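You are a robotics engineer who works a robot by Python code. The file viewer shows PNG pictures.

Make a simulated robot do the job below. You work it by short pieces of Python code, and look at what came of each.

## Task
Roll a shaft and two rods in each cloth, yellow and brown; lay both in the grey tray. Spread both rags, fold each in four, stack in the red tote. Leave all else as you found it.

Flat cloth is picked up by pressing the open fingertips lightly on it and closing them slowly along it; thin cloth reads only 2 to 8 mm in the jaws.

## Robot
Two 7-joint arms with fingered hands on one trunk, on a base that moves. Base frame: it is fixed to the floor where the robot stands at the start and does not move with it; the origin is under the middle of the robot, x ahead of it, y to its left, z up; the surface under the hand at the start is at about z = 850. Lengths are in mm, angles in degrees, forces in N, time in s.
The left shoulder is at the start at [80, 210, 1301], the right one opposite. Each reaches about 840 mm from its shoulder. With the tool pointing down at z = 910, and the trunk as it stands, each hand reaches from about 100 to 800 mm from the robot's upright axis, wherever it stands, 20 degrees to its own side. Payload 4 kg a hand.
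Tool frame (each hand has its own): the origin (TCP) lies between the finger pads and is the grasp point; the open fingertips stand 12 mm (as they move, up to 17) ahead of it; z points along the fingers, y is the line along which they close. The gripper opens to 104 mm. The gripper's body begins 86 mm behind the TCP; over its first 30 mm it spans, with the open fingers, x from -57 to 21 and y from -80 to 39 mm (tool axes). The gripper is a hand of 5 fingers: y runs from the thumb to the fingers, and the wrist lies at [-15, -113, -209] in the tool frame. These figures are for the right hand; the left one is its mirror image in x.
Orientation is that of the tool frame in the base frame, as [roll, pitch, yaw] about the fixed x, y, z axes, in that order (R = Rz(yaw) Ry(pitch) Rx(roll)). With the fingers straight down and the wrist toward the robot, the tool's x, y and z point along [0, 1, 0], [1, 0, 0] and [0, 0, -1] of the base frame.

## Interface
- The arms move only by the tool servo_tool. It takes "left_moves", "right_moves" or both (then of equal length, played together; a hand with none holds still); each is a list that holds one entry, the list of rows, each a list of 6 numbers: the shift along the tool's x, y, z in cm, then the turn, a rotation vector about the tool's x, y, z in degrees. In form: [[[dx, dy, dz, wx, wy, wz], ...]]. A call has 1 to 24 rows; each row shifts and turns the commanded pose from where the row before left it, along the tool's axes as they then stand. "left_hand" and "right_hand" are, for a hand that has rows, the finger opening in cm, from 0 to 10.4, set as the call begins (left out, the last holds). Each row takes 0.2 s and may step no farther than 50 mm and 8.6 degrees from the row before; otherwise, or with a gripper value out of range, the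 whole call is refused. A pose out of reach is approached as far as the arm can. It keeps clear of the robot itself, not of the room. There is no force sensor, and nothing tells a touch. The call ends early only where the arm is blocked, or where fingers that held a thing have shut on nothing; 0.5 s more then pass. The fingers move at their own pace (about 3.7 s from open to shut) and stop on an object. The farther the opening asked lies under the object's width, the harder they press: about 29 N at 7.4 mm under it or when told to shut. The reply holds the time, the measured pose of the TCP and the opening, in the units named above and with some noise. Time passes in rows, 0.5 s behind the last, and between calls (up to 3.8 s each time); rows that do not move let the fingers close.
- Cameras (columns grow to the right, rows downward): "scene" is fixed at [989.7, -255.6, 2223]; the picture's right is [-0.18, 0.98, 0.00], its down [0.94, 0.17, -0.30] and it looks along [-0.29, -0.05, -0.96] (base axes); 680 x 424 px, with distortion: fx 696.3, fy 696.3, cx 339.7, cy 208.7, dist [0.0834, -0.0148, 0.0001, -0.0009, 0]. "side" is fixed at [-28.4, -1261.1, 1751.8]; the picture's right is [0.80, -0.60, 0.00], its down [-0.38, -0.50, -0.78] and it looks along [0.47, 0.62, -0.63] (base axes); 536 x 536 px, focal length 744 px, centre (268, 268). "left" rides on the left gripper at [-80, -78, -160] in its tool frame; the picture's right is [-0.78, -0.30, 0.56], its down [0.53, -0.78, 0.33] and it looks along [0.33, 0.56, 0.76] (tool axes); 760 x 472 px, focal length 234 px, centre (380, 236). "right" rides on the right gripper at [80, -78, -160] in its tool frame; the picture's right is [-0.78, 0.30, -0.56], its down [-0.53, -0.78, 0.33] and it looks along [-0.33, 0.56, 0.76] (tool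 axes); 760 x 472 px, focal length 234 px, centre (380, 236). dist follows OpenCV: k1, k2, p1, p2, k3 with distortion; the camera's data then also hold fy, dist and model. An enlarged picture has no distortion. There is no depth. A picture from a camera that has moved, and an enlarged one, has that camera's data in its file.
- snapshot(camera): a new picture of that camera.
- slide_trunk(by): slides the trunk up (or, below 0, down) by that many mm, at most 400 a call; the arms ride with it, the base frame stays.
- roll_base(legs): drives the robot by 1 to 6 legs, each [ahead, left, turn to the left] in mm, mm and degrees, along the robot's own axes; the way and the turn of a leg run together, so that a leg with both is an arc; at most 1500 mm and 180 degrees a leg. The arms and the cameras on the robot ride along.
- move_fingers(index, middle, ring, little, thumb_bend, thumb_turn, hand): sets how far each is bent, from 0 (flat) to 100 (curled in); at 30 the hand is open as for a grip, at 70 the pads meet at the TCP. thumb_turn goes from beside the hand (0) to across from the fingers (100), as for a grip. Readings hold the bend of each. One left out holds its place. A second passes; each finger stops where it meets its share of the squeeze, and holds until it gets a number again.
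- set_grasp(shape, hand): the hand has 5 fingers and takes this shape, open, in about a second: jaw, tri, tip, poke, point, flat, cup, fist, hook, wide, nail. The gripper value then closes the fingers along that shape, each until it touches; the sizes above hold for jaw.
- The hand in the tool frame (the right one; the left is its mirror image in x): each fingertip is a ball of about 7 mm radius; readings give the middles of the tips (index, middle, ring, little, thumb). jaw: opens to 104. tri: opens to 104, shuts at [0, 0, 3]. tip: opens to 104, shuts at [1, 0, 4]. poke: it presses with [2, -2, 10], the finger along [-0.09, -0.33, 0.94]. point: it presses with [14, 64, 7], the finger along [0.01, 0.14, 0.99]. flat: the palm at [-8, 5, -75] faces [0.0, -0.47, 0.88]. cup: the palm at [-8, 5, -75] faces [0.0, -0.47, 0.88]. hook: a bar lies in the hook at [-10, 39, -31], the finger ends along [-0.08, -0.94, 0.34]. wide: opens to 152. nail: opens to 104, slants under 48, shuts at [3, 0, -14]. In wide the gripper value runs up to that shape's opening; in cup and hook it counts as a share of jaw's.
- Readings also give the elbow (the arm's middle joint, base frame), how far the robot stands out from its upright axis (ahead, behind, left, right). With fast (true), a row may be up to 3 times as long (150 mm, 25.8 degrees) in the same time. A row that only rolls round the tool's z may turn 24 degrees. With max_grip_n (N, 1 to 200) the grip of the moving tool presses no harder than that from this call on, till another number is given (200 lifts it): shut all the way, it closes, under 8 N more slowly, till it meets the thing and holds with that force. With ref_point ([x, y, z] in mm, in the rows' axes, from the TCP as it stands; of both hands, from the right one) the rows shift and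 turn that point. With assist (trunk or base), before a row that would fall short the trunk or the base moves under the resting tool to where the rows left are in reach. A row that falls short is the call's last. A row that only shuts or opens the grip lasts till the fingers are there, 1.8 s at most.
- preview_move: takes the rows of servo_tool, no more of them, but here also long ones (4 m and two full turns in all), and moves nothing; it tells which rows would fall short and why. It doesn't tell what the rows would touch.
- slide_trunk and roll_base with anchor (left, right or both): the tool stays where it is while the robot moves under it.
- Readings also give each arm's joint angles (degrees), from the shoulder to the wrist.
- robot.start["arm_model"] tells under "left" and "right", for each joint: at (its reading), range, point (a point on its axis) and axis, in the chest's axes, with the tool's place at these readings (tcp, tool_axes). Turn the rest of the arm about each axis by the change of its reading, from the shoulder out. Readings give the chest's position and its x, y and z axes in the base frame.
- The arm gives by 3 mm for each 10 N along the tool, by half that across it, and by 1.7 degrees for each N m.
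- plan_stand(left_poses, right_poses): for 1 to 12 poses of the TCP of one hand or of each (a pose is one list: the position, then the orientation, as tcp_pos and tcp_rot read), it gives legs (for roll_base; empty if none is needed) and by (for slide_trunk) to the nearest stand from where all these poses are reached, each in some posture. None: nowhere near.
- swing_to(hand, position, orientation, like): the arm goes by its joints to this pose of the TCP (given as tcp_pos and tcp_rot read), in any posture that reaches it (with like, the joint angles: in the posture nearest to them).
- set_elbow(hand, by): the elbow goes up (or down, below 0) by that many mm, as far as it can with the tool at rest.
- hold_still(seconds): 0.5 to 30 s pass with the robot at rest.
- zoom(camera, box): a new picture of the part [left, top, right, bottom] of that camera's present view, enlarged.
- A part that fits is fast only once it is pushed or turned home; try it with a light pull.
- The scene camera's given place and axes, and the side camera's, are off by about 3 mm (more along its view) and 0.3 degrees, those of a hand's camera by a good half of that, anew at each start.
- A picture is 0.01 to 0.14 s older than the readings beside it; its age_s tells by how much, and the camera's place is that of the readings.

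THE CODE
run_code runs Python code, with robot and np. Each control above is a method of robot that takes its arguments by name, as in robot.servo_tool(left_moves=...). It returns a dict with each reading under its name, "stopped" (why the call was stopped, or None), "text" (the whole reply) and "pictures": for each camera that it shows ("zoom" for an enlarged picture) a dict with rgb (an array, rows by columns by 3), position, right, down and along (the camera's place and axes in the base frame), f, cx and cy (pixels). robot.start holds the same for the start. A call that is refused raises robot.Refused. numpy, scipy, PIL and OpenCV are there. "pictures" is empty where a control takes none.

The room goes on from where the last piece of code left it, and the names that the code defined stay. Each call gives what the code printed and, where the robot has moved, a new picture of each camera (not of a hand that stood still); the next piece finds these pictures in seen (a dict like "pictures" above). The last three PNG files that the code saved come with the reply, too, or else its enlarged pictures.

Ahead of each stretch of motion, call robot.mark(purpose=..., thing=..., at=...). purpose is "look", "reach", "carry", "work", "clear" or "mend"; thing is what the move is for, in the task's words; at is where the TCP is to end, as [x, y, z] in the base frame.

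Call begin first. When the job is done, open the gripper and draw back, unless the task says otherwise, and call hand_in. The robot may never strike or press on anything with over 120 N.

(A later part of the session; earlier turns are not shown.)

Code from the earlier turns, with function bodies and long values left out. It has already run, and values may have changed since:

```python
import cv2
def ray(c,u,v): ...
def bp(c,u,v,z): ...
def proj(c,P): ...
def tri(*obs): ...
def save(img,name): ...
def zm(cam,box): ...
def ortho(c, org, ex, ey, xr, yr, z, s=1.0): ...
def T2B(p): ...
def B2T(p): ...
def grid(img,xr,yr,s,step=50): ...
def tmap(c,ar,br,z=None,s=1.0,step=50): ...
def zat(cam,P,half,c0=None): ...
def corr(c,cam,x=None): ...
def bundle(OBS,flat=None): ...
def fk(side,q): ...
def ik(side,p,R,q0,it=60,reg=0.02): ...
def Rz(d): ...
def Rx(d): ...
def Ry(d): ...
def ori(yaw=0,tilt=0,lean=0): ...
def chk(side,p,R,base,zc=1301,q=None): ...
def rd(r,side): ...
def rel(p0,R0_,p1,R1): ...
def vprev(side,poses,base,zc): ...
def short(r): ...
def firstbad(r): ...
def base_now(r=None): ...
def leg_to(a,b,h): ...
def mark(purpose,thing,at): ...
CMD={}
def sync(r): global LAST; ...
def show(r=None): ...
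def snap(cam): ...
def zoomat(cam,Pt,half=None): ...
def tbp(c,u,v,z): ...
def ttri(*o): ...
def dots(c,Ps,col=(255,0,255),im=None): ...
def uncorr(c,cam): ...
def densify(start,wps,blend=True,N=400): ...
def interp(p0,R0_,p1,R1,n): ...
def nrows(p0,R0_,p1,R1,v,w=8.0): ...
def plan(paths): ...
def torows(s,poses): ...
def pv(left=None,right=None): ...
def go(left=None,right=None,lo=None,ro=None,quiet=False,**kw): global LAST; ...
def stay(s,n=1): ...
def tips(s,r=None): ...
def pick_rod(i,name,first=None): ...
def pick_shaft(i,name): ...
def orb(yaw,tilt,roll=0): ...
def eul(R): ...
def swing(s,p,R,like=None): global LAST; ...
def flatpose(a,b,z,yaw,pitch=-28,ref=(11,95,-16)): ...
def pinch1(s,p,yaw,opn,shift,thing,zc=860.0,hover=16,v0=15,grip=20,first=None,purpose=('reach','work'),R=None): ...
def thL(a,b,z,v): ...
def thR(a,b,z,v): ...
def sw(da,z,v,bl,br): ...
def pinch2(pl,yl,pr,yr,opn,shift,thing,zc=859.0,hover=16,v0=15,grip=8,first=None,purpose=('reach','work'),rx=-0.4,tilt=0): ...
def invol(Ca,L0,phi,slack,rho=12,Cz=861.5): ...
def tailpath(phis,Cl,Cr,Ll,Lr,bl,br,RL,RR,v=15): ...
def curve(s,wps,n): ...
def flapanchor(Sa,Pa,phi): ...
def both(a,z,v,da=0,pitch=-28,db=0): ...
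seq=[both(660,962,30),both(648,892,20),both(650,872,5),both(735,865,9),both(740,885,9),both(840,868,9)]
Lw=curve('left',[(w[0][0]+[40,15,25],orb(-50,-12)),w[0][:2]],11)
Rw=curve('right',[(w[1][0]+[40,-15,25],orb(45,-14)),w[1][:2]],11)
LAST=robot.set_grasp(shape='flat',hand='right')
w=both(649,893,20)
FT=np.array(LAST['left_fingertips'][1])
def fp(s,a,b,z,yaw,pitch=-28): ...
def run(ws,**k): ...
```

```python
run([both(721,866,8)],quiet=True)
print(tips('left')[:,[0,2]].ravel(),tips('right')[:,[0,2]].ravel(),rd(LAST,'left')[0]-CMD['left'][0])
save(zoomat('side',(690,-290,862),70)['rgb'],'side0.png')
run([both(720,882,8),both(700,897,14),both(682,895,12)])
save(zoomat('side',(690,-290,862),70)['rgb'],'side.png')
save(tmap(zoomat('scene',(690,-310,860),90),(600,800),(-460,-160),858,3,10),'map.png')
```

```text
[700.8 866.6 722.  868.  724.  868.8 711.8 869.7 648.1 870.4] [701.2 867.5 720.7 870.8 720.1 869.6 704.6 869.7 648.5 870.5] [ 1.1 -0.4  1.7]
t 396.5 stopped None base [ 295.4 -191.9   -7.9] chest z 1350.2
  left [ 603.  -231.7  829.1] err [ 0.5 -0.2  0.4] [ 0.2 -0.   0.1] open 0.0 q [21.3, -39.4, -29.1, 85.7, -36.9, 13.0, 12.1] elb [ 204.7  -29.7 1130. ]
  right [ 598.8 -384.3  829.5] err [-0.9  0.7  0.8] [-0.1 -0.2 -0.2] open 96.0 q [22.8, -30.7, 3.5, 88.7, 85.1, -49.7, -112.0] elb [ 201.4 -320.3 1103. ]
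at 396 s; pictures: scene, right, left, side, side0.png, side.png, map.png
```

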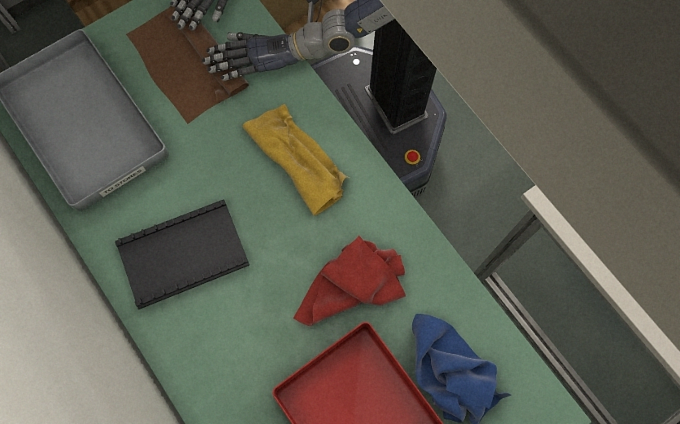

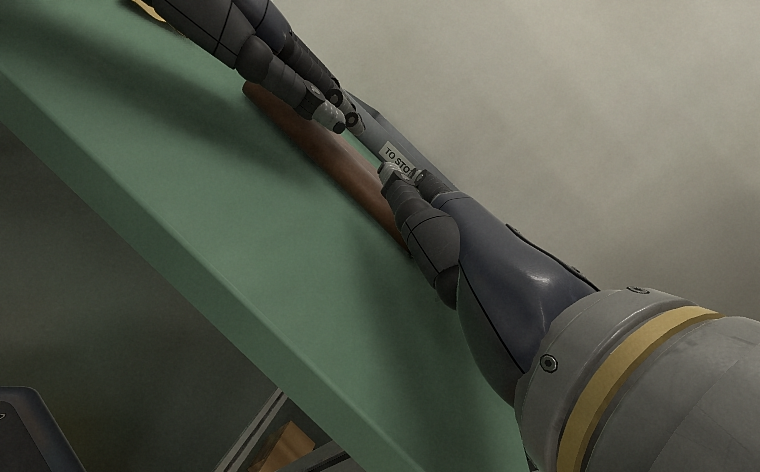

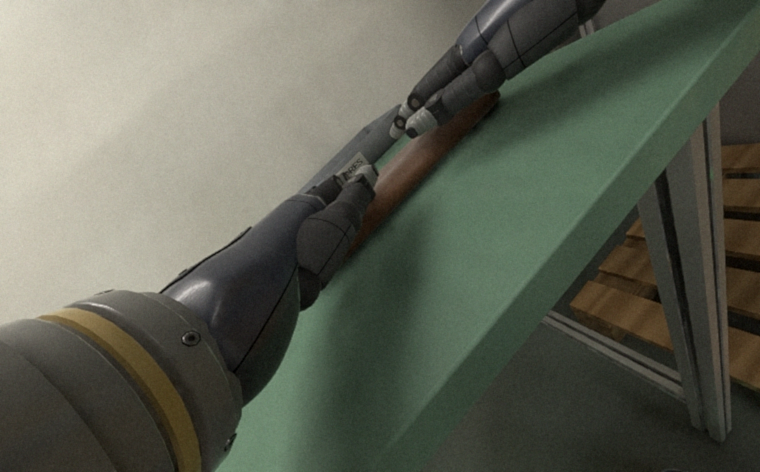

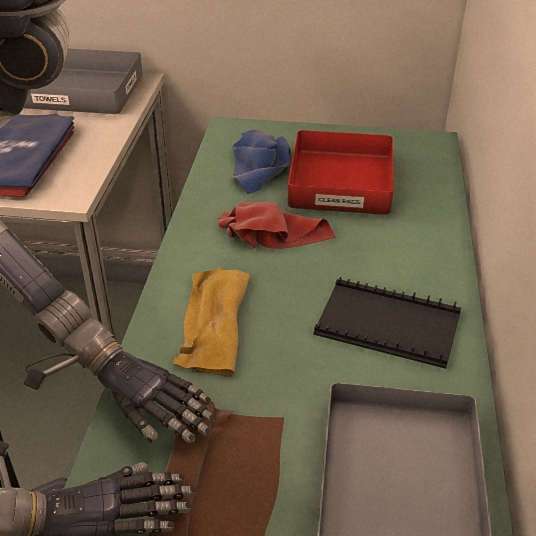

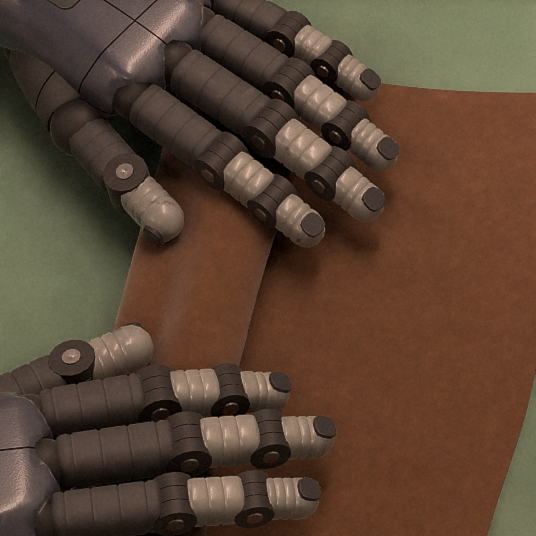

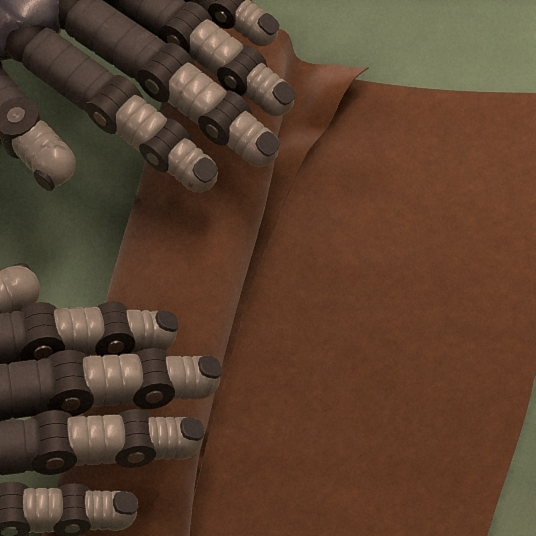

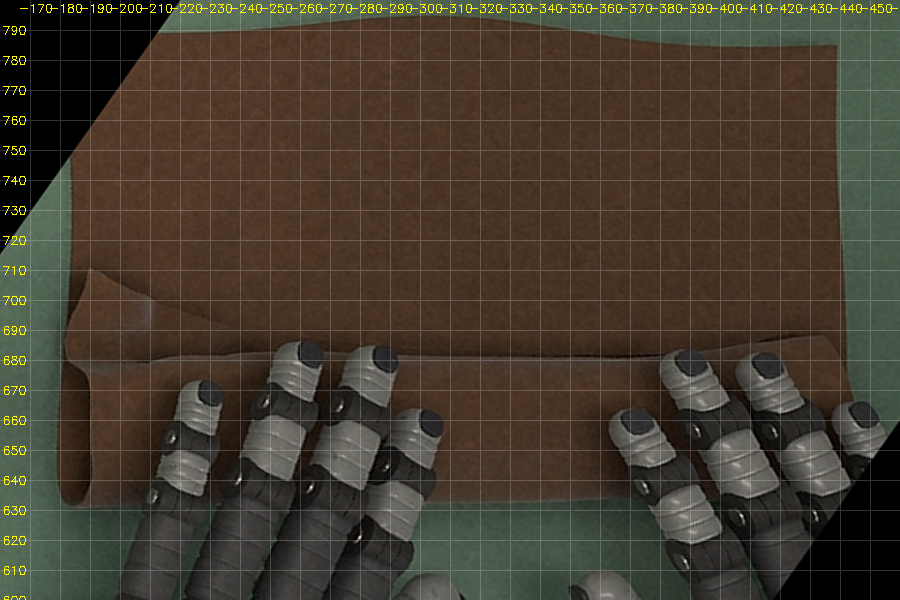

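```python
def stroke(a0,T=76,z0=873,nxt=None,dz=6.5,da=0):
    mark('work','brown roll',both(a0+T,z0-dz,8)[0][0])
    run([both(a0-1,z0+7,8,da),both(a0,z0,4,da),both(a0+T,z0-dz,10,da)],quiet=True)
    print(tips('left')[:,[0,2]].ravel(),tips('right')[:,[0,2]].ravel(),rd(LAST,'left')[0]-CMD['left'][0],rd(LAST,'right')[0]-CMD['right'][0])
    if nxt: run([both(a0+T,z0+10,9),both((a0+T+nxt)/2,z0+24,15),both(nxt,z0+21,14)],quiet=True)
stroke(680,76,873.5,712)
save(zoomat('side',(715,-290,862),70)['rgb'],'side.png')
save(tmap(zoomat('scene',(715,-310,860),90),(620,820),(-460,-160),858,3,10),'map.png')
save(zoomat('scene',(700,-190,862),30)['rgb'],'end.png')
```

```text
[735.9 867.8 756.6 868.3 758.6 869.  746.5 870.  682.7 870.7] [737.6 869.4 756.9 869.8 756.3 868.6 740.8 868.8 685.4 870.8] [ 0.6 -0.4  1.1] [0.6 0.4 0.7]
at 401 s; pictures: scene, right, left, side, side.png, map.png, end.png
```

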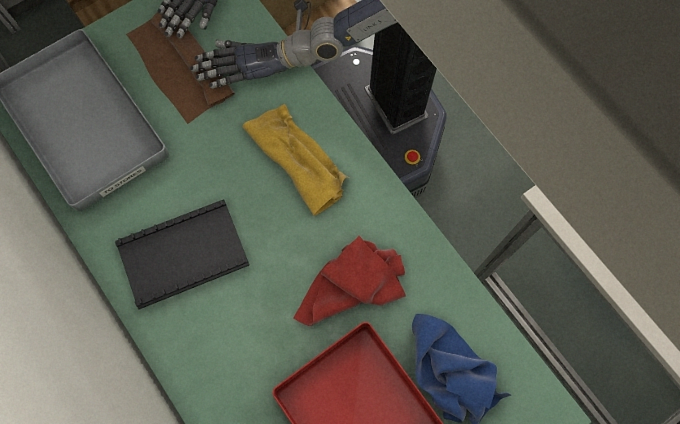

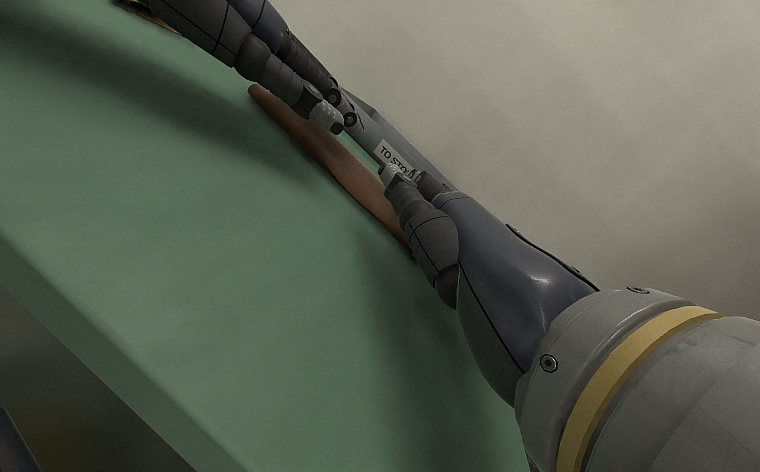

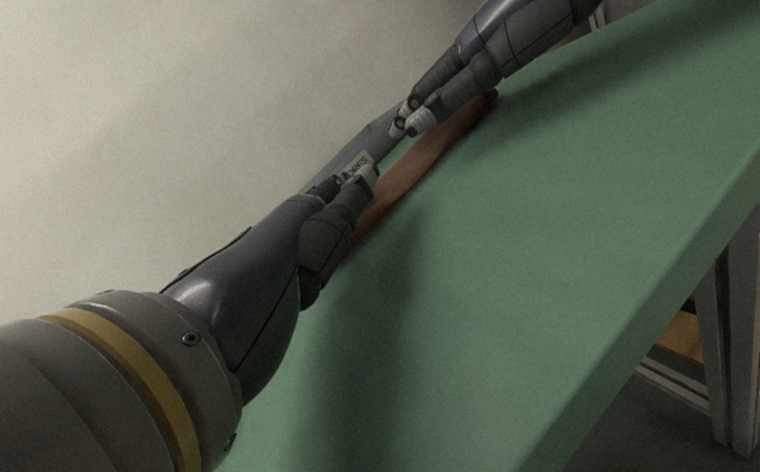

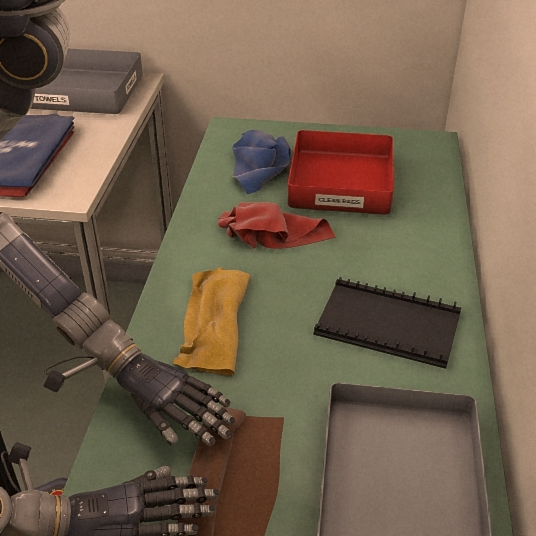

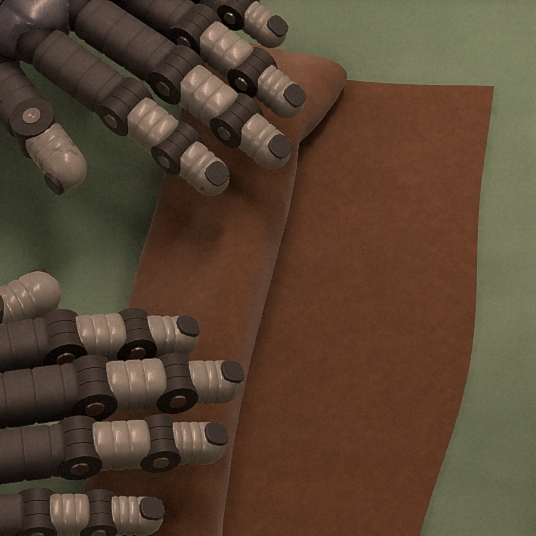

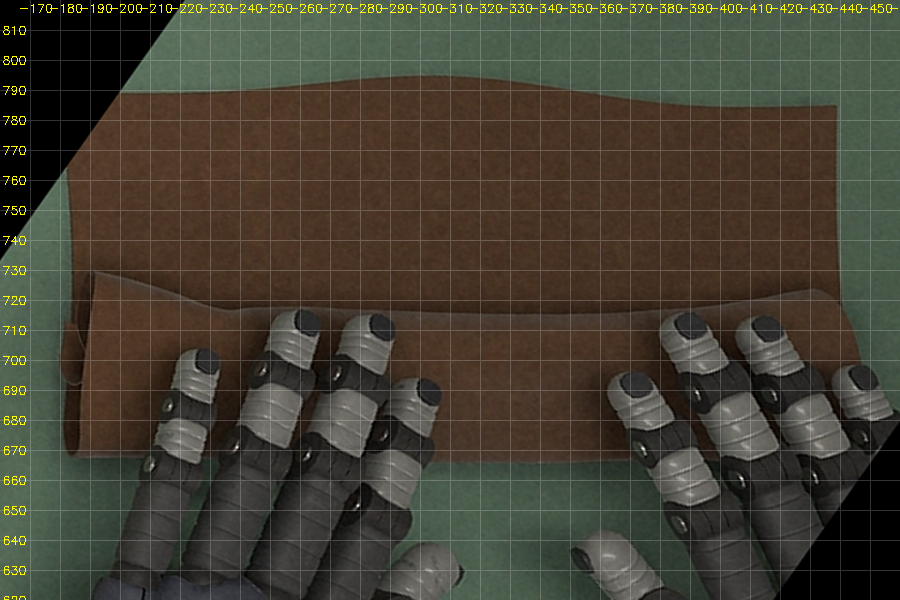

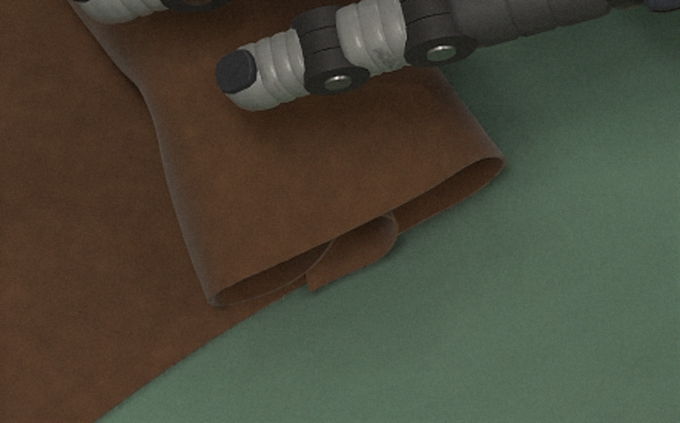

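```python
stroke(714,78,873.5,748)
save(zoomat('side',(745,-290,862),70)['rgb'],'side.png')
save(tmap(zoomat('scene',(745,-310,860),90),(660,860),(-460,-160),858,3,10),'map.png')
save(zoomat('scene',(730,-190,862),30)['rgb'],'end.png')
```

```text
[772.2 867.3 793.2 869.8 795.  868.7 782.8 869.5 719.7 870.1] [773.5 867.  793.1 870.9 792.5 869.6 777.  869.8 722.  871. ] [ 1.2 -0.   0.5] [0.8 0.2 1.6]
at 406 s; pictures: scene, right, left, side, side.png, map.png, end.png
```

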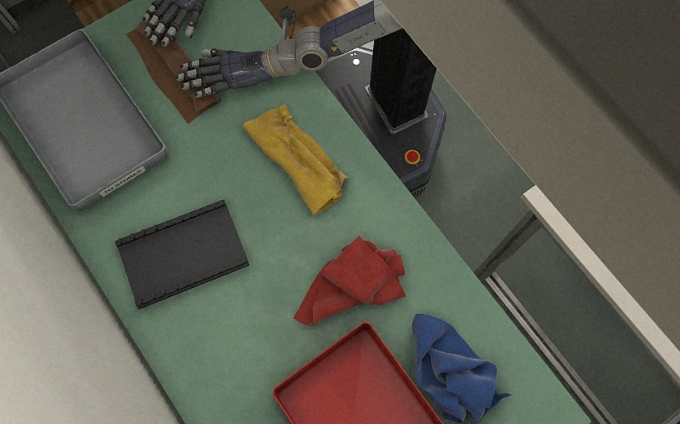

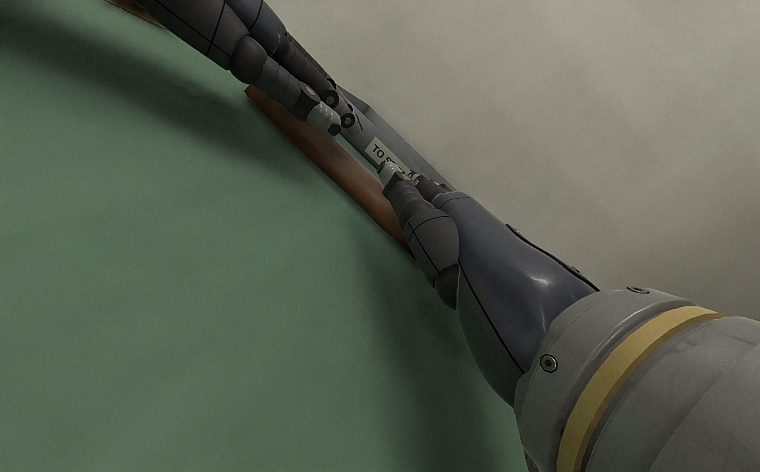

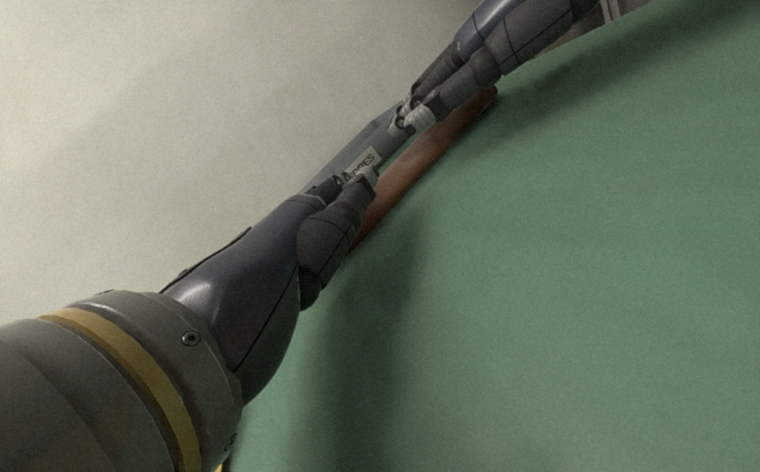

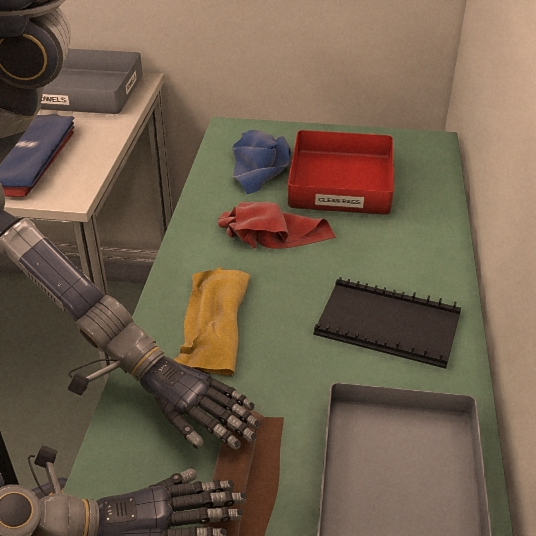

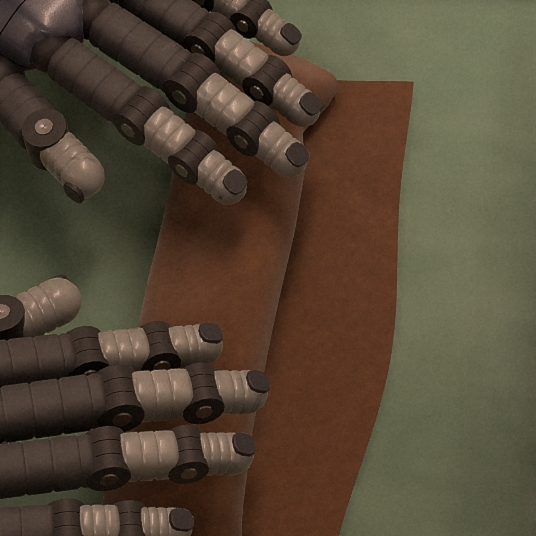

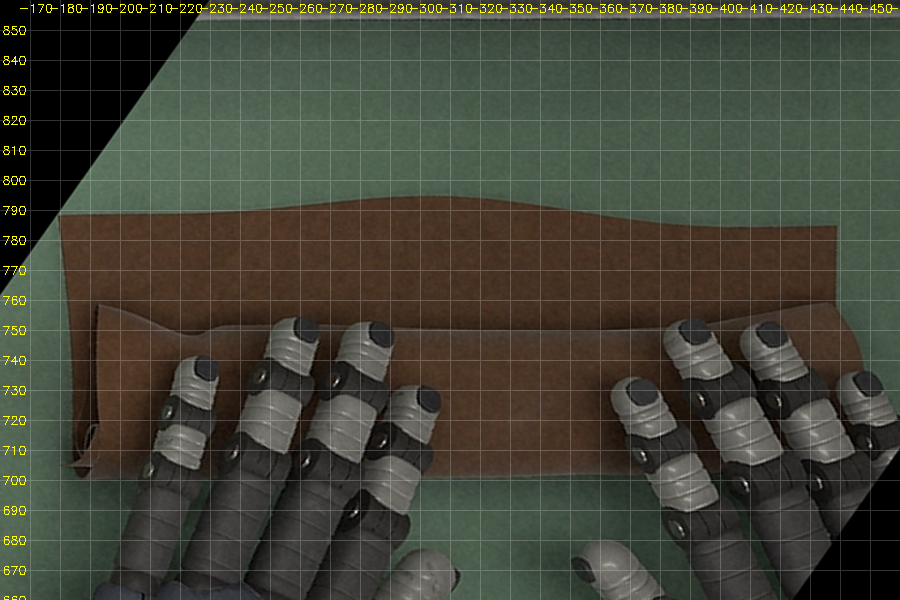

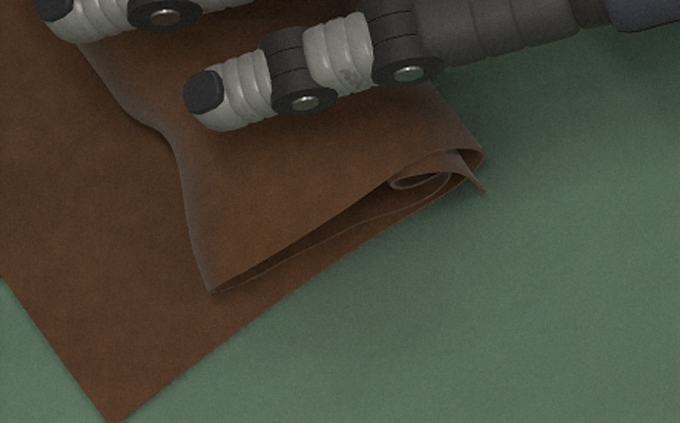

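```python
stroke(747,84,874,785,dz=7)
save(tmap(zoomat('scene',(780,-310,860),90),(700,880),(-460,-160),858,3,10),'map.png')
save(zoomat('side',(780,-290,862),70)['rgb'],'side.png')
```

```text
[812.3 869.3 832.6 871.3 834.4 870.2 822.3 871.  757.4 870.3] [812.7 870.6 831.8 871.4 831.3 870.2 815.8 870.3 759.6 871.4] [ 1.9 -0.9  1.7] [ 0.7 -0.2  2. ]
at 411 s; pictures: scene, right, left, side, map.png, side.png
```

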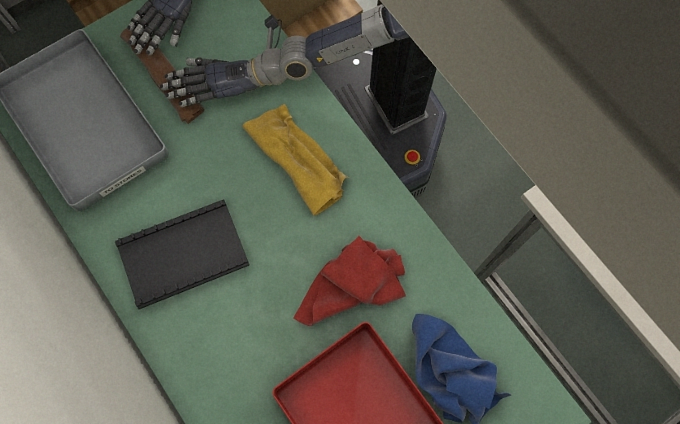

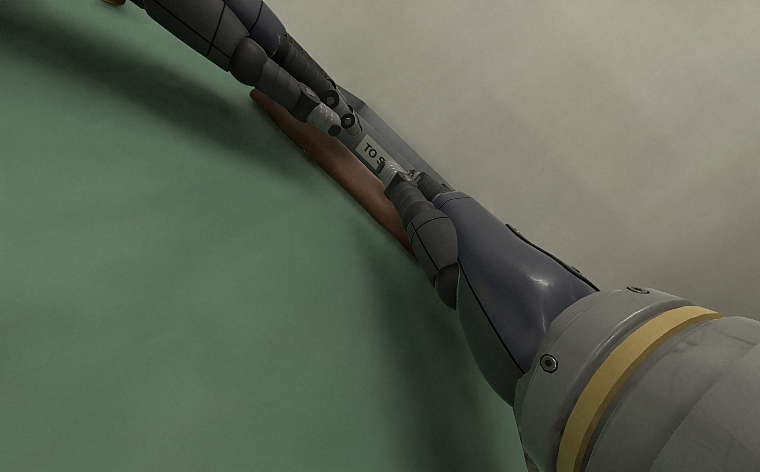

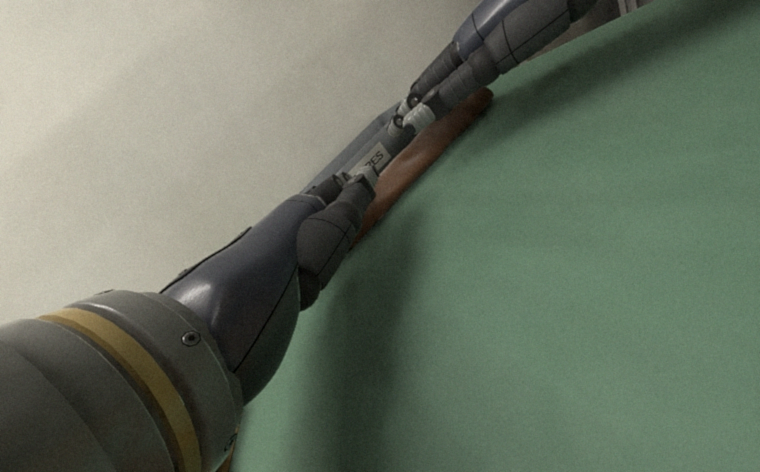

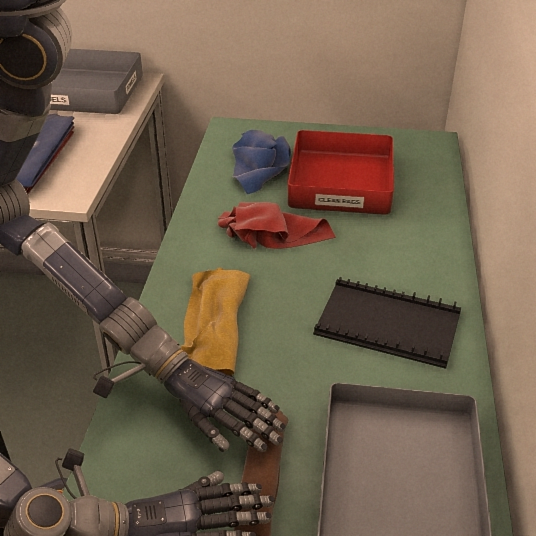

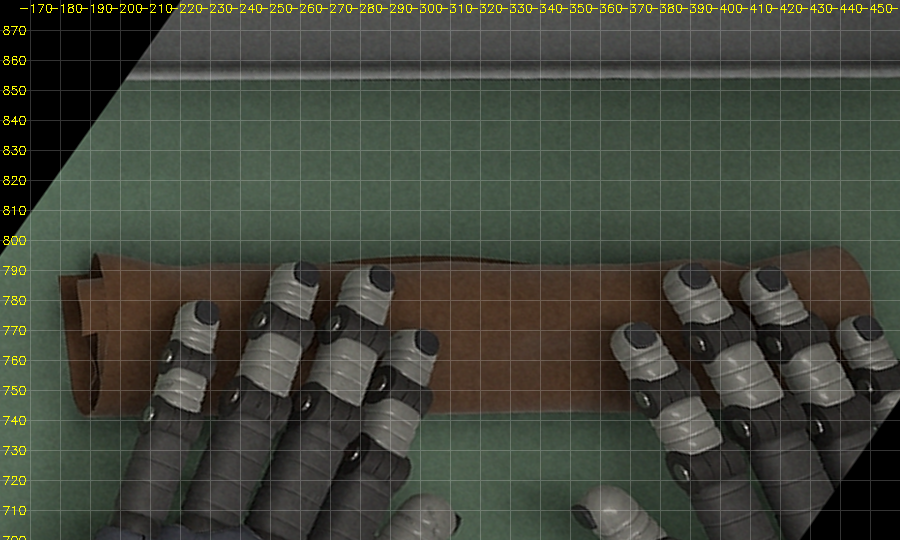

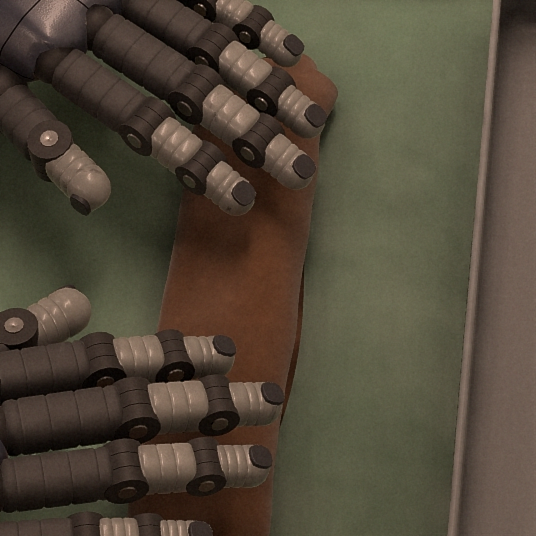

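```python
stroke(783,60,874.5,None,dz=5)
mark('clear','brown roll',(740,-150,930))
run([both(840,886,9),both(815,925,20),both(800,975,25)],quiet=True)
save(tmap(zoomat('scene',(790,-310,860),90),(700,880),(-460,-160),858,3,10),'map.png')
save(zoomat('side',(795,-290,862),70)['rgb'],'side.png'); show()
```

```text
[822.3 872.6 843.3 873.7 845.2 872.5 832.7 871.9 769.8 872.7] [823.7 871.2 844.1 874.4 843.5 873.2 827.6 875.1 772.2 874.6] [ 0.9 -1.7  1.2] [1.  0.2 2.5]
t 415.7 stopped None base [ 295.4 -191.9   -7.9] chest z 1351.1
  left [ 719.6 -232.   906.5] err [-0.9 -0.5 -2.2] [0.1 0.  0.2] open 0.0 q [-3.3, -17.8, -21.9, 96.5, -25.4, -15.9, 20.4] elb [ 299.6   36.1 1071. ]
  right [ 717.6 -385.   909.1] err [-0.2  0.1  0.4] [-0.2 -0.1 -0.2] open 96.0 q [19.4, -15.5, -6.5, 96.5, 61.1, -43.6, -76.2] elb [ 258.7 -365.  1067. ]
at 416 s; pictures: scene, right, left, side, map.png, side.png
```

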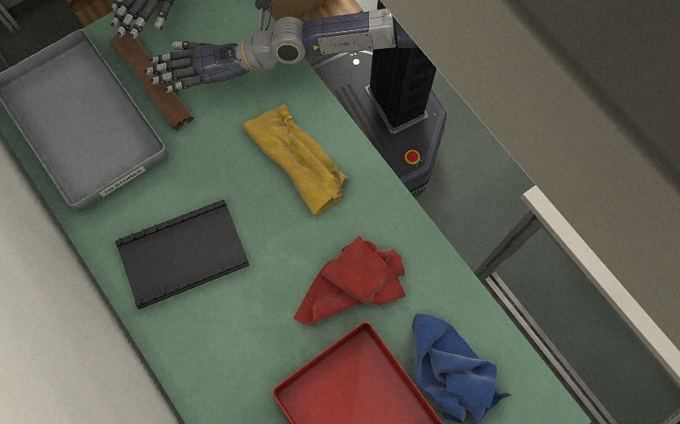

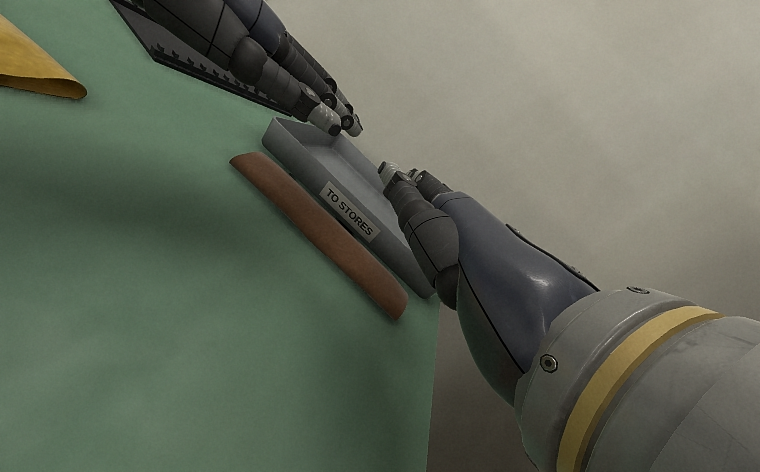

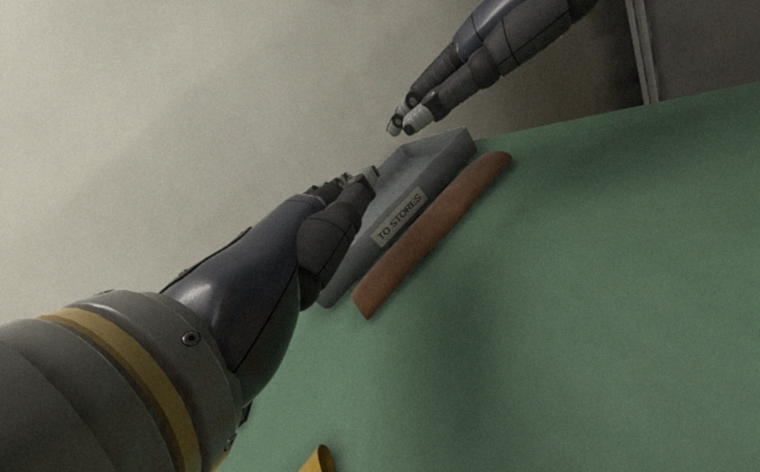

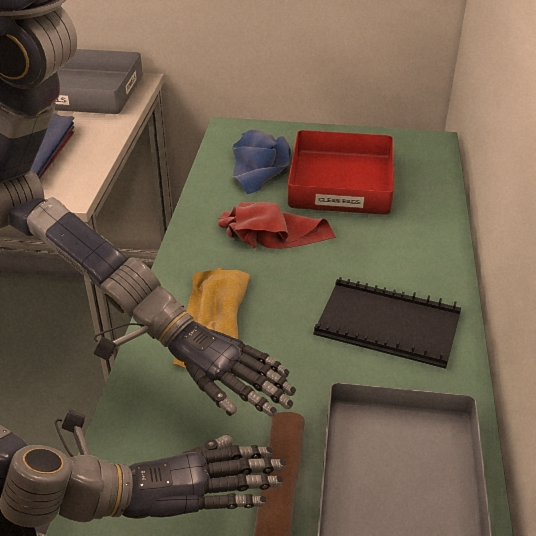

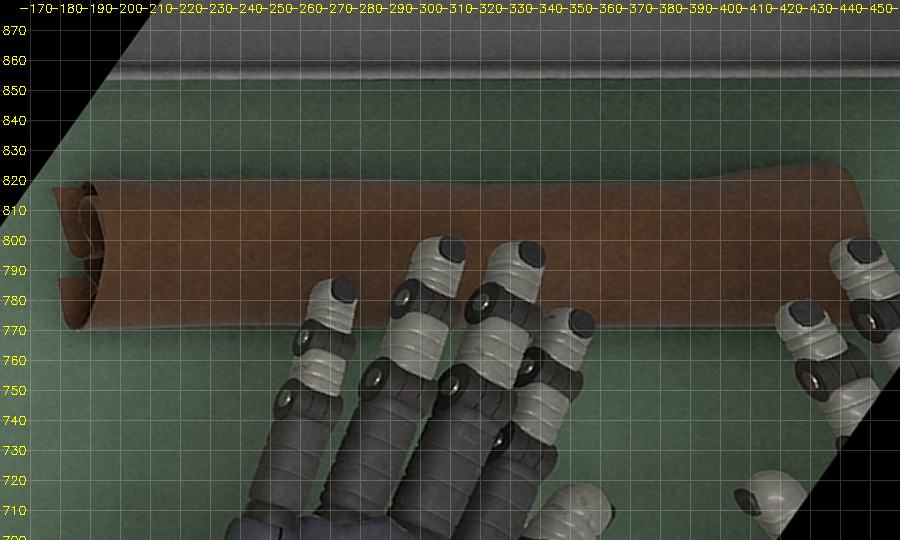

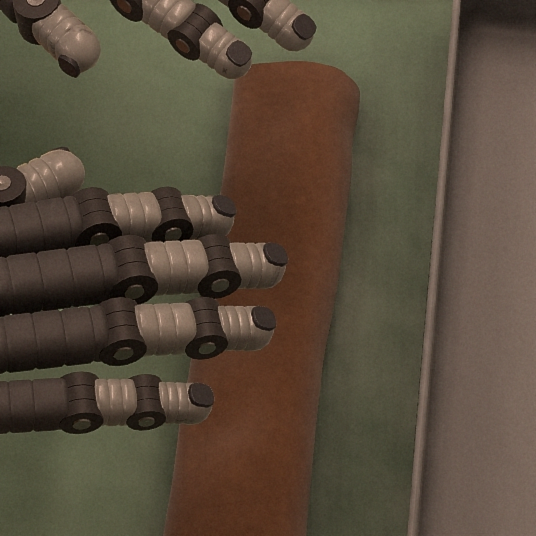

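```python
save(tmap(zoomat('scene',(640,10,860),90),(550,730),(-140,170),858,3.5,10),'map.png')
save(zoomat('scene',(640,110,862),36)['rgb'],'end.png')
save(zoomat('side',(630,-70,862),50)['rgb'],'side.png')
```

```text
at 416 s; pictures: map.png, end.png, side.png
```

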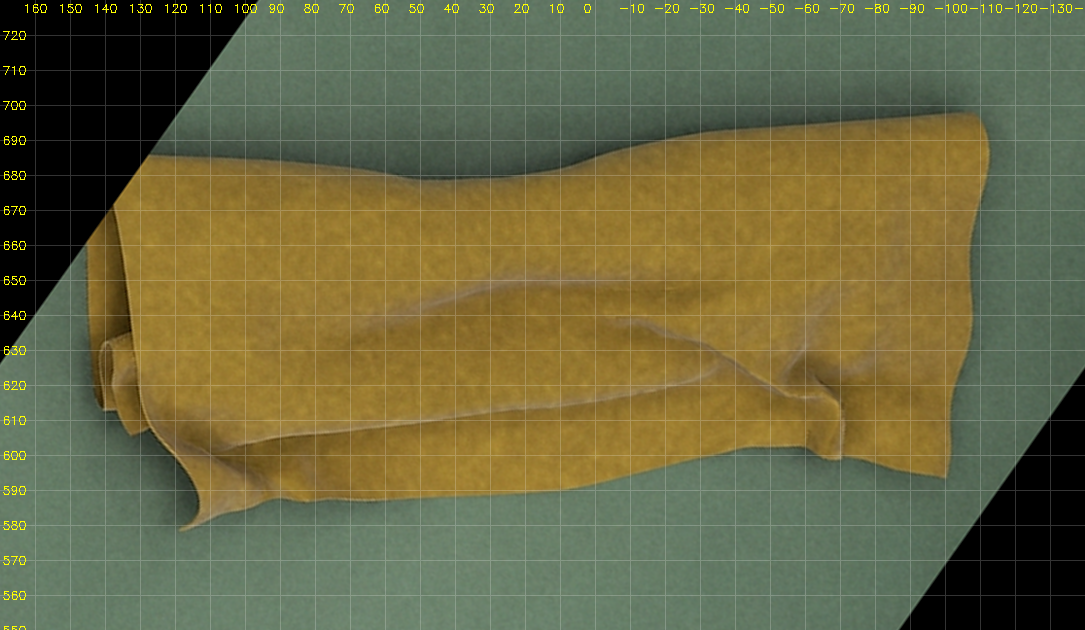

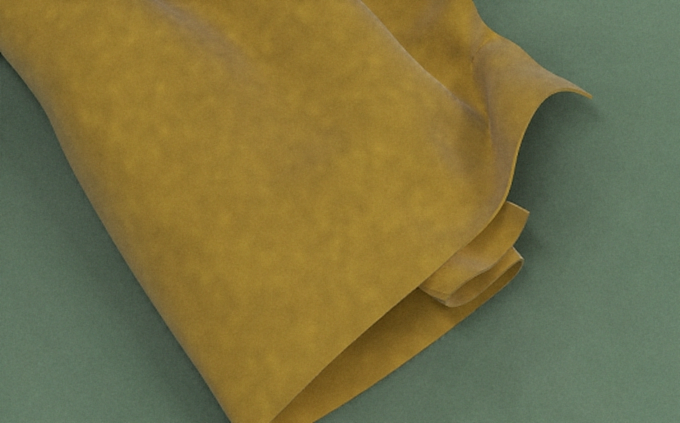

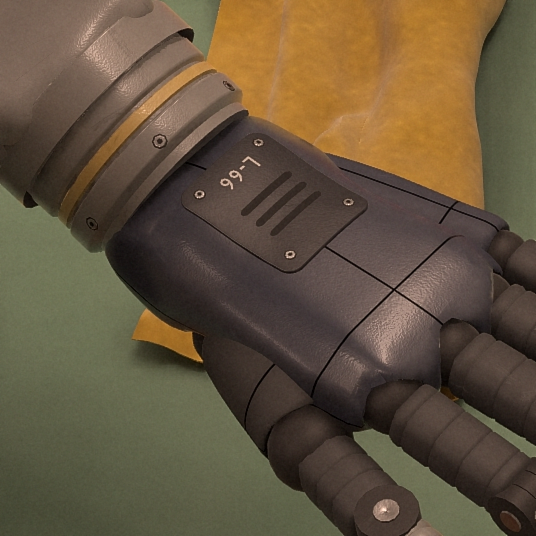

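```python
mark('mend','yellow cloth',(597,80,900))
r=robot.roll_base(legs=[leg_to(295,5,0)]); sync(r); show(r)
Lw=curve('left',[((660,120,955),orb(-45,-14)),((610,135,950),orb(-60,-3))],9); Rw=curve('right',[((660,-125,955),orb(42,-14)),((615,-125,950),orb(60,-3))],9)
assert pv(Lw,Rw)
go(left=Lw,right=Rw,quiet=True)
LAST=robot.set_grasp(shape='tip',hand='left'); LAST=robot.set_grasp(shape='tip',hand='right'); show()
save(zoomat('left',(610,90,862),100)['rgb'],'left.png'); save(zoomat('right',(610,-70,862),100)['rgb'],'right.png')
```

```text
t 417.8 stopped None base [295.7  12.9  -0.3] chest z 1351.1
  left [721.9  27.2 906.4] err [0. 0. 0.] [0. 0. 0.] open 0.0 q [-3.4, -17.7, -21.9, 96.4, -25.3, -15.9, 20.3] elb [ 269.2  235.3 1071. ]
  right [ 740.4 -124.3  909.5] err [0. 0. 0.] [0. 0. 0.] open 96.0 q [19.4, -15.4, -6.5, 96.5, 61.2, -43.6, -76.2] elb [ 282.7 -167.3 1067. ]
preview: every row is in reach
t 421.9 stopped None base [295.7  12.9  -0.3] chest z 1350.5
  left [609.8 133.8 950. ] err [-0.2 -1.2  0. ] [ 0.  -0.   0.3] open 98.4 q [-47.3, -25.3, 38.5, 120.7, 41.7, -71.2, -48.2] elb [ 272.5  318.  1086. ]
  right [ 614.7 -126.3  950.3] err [-0.3 -1.3  0.3] [ 0.2 -0.  -0.1] open 99.6 q [12.3, -16.0, -1.4, 119.4, 35.1, -87.2, -68.6] elb [ 276.9 -177.1 1068. ]
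at 422 s; pictures: scene, right, left, side, left.png, right.png
```

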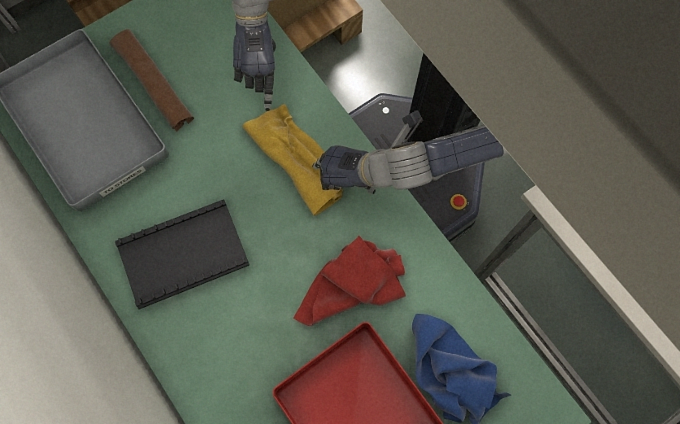

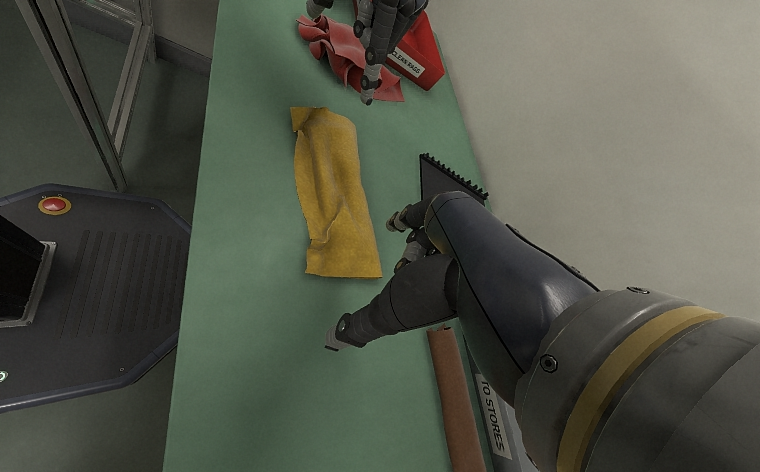

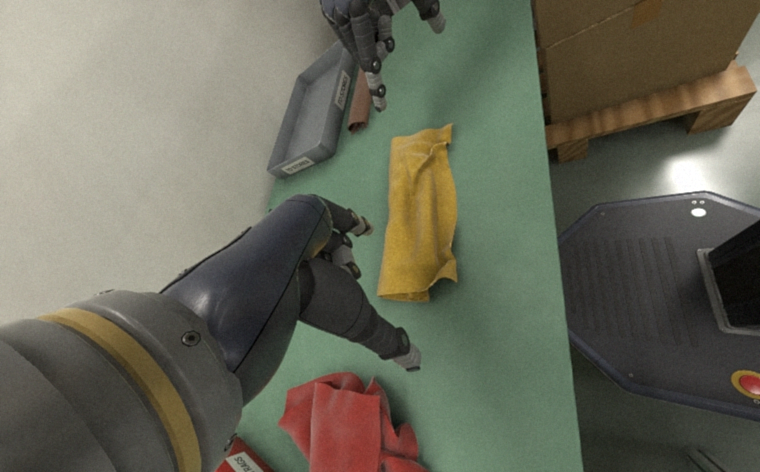

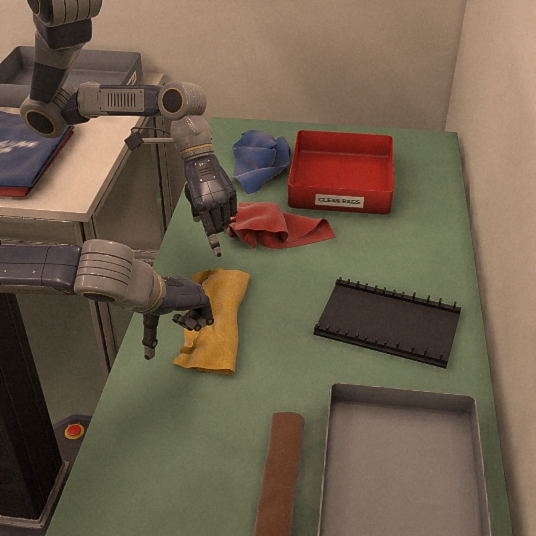

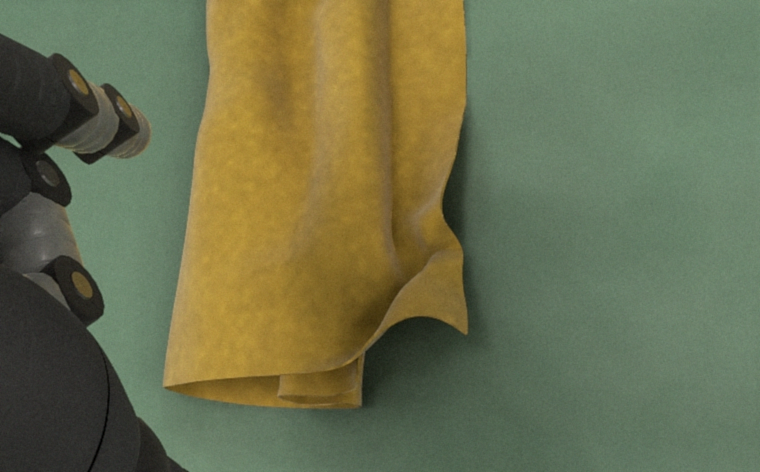

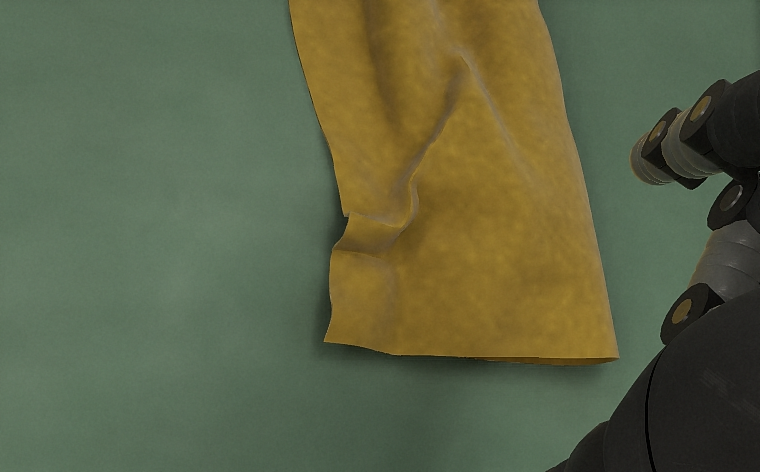

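```python
zl=zoomat('left',(610,90,862),100); zr=zoomat('right',(610,-70,862),100)
zs1=zoomat('scene',(600,100,862),30); zs2=zoomat('scene',(605,-70,862),30); zd=zoomat('side',(600,-20,862),50)
def epi(c1,uv,c2,im,zs=(851,856,861,866,871,876,881)):
    for z in zs:
        P=tbp(c1,*uv,z); u,v=proj(c2,T2B(P))
        cv2.circle(im,(int(u),int(v)),2,(255,0,255),-1); 
        if z in (851,866,881): cv2.putText(im,str(z),(int(u)+4,int(v)),0,0.4,(255,255,255),1)
    return im
im1=zs1['rgb'].copy(); im2=zs2['rgb'].copy()
for uv in [(467,334),(462,250),(441,208),(458,150),(363,405)]: epi(zl,uv,zs1,im1); print(uv,tbp(zl,*uv,856),tbp(zl,*uv,866))
for uv in [(325,342),(348,214),(332,249),(330,150)]: epi(zr,uv,zs2,im2); print(uv,tbp(zr,*uv,856),tbp(zr,*uv,866))
save(im1,'a.png'); save(im2,'b.png'); save(zd['rgb'],'c.png')
```

```text
(467, 334) [584.5 117.9 856. ] [580.9 119.6 866. ]
(462, 250) [586.8  93.5 856. ] [583.   96.2 866. ]
(441, 208) [593.6  80.3 856. ] [589.6  83.5 866. ]
(458, 150) [589.1  62.1 856. ] [585.2  66.  866. ]
(363, 405) [614.8 139.7 856. ] [609.9 140.6 866. ]
(325, 342) [ 594.1 -101.1  856. ] [ 590.3 -103.2  866. ]
(348, 214) [602.7 -61.5 856. ] [598.5 -65.2 866. ]
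(332, 249) [597.2 -73.  856. ] [593.3 -76.3 866. ]
(330, 150) [597.8 -40.8 856. ] [593.9 -45.4 866. ]
at 422 s; pictures: a.png, b.png, c.png
```

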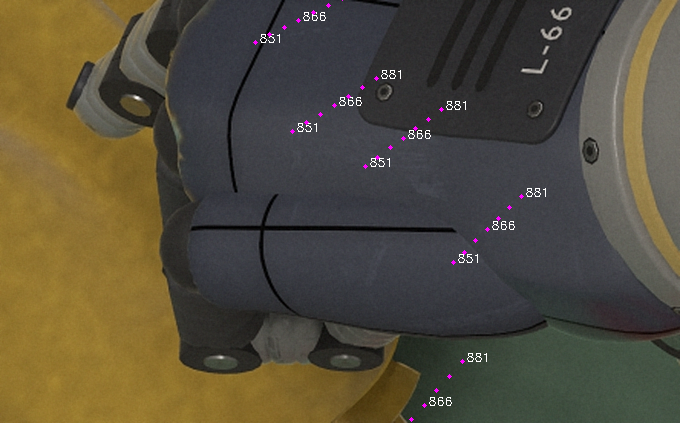

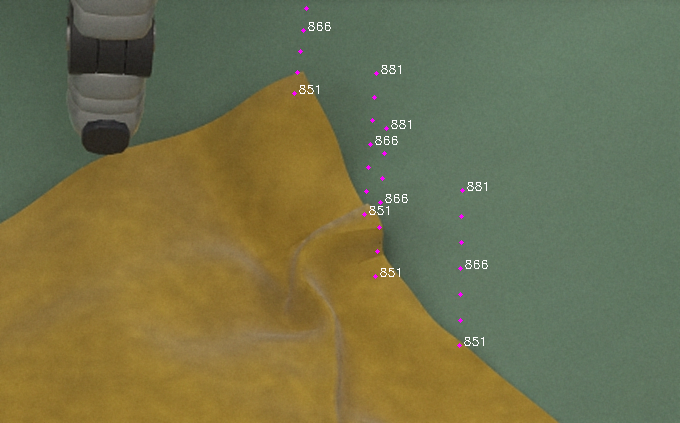

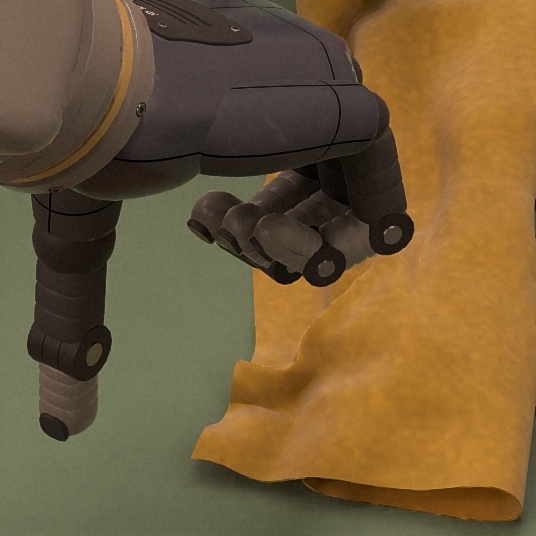

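```python
RL=orb(-85,0)@Rx(-0.4); RR=orb(85,0)@Rx(-0.4)
pl=np.array([597.5,86.5,859]); pr=np.array([607,-66,859])
mark('mend','yellow cloth tail',pl)
Lw=curve('left',[(pl+[0,10,65],RL),(pl+[0,0,20],RL)],11)+[(pl+[0,0,5],RL,6),(pl,RL,2.5)]
Rw=curve('right',[(pr+[0,-10,65],orb(80,0)),(pr+[0,0,20],RR)],11)+[(pr+[0,0,5],RR,6),(pr,RR,2.5)]
assert pv(Lw,Rw)
go(left=Lw,right=Rw,lo=36,ro=36)
print(tips('left')[[0,4]],tips('right')[[0,4]],LAST['left_opening'],LAST['right_opening'])
save(zoomat('left',pl,60)['rgb'],'left.png'); save(zoomat('right',pr,60)['rgb'],'right.png')
```

```text
preview: every row is in reach
t 425.4 stopped None base [295.7  12.9  -0.3] chest z 1350.9
  left [596.9  85.3 862.2] err [-0.6 -1.2  3.2] [ 0.1 -0.1  0.3] open 36.3 q [-56.6, -15.5, 40.0, 99.1, 45.4, -74.1, -73.4] elb [ 315.3  294.  1066. ]
  right [607.3 -66.4 862.2] err [ 0.3 -0.4  3.2] [ 0.1 -0.1 -0.3] open 36.3 q [4.4, -8.8, -7.2, 97.4, 36.2, -84.0, -84.6] elb [ 310.5 -196.  1058. ]
[[599.5  60.4 858.3]
 [594.3 110.9 858.9]] [[609.4 -41.8 858.7]
 [605.1 -92.3 858.4]] 36.3 36.3
at 425 s; pictures: scene, right, left, side, left.png, right.png
```

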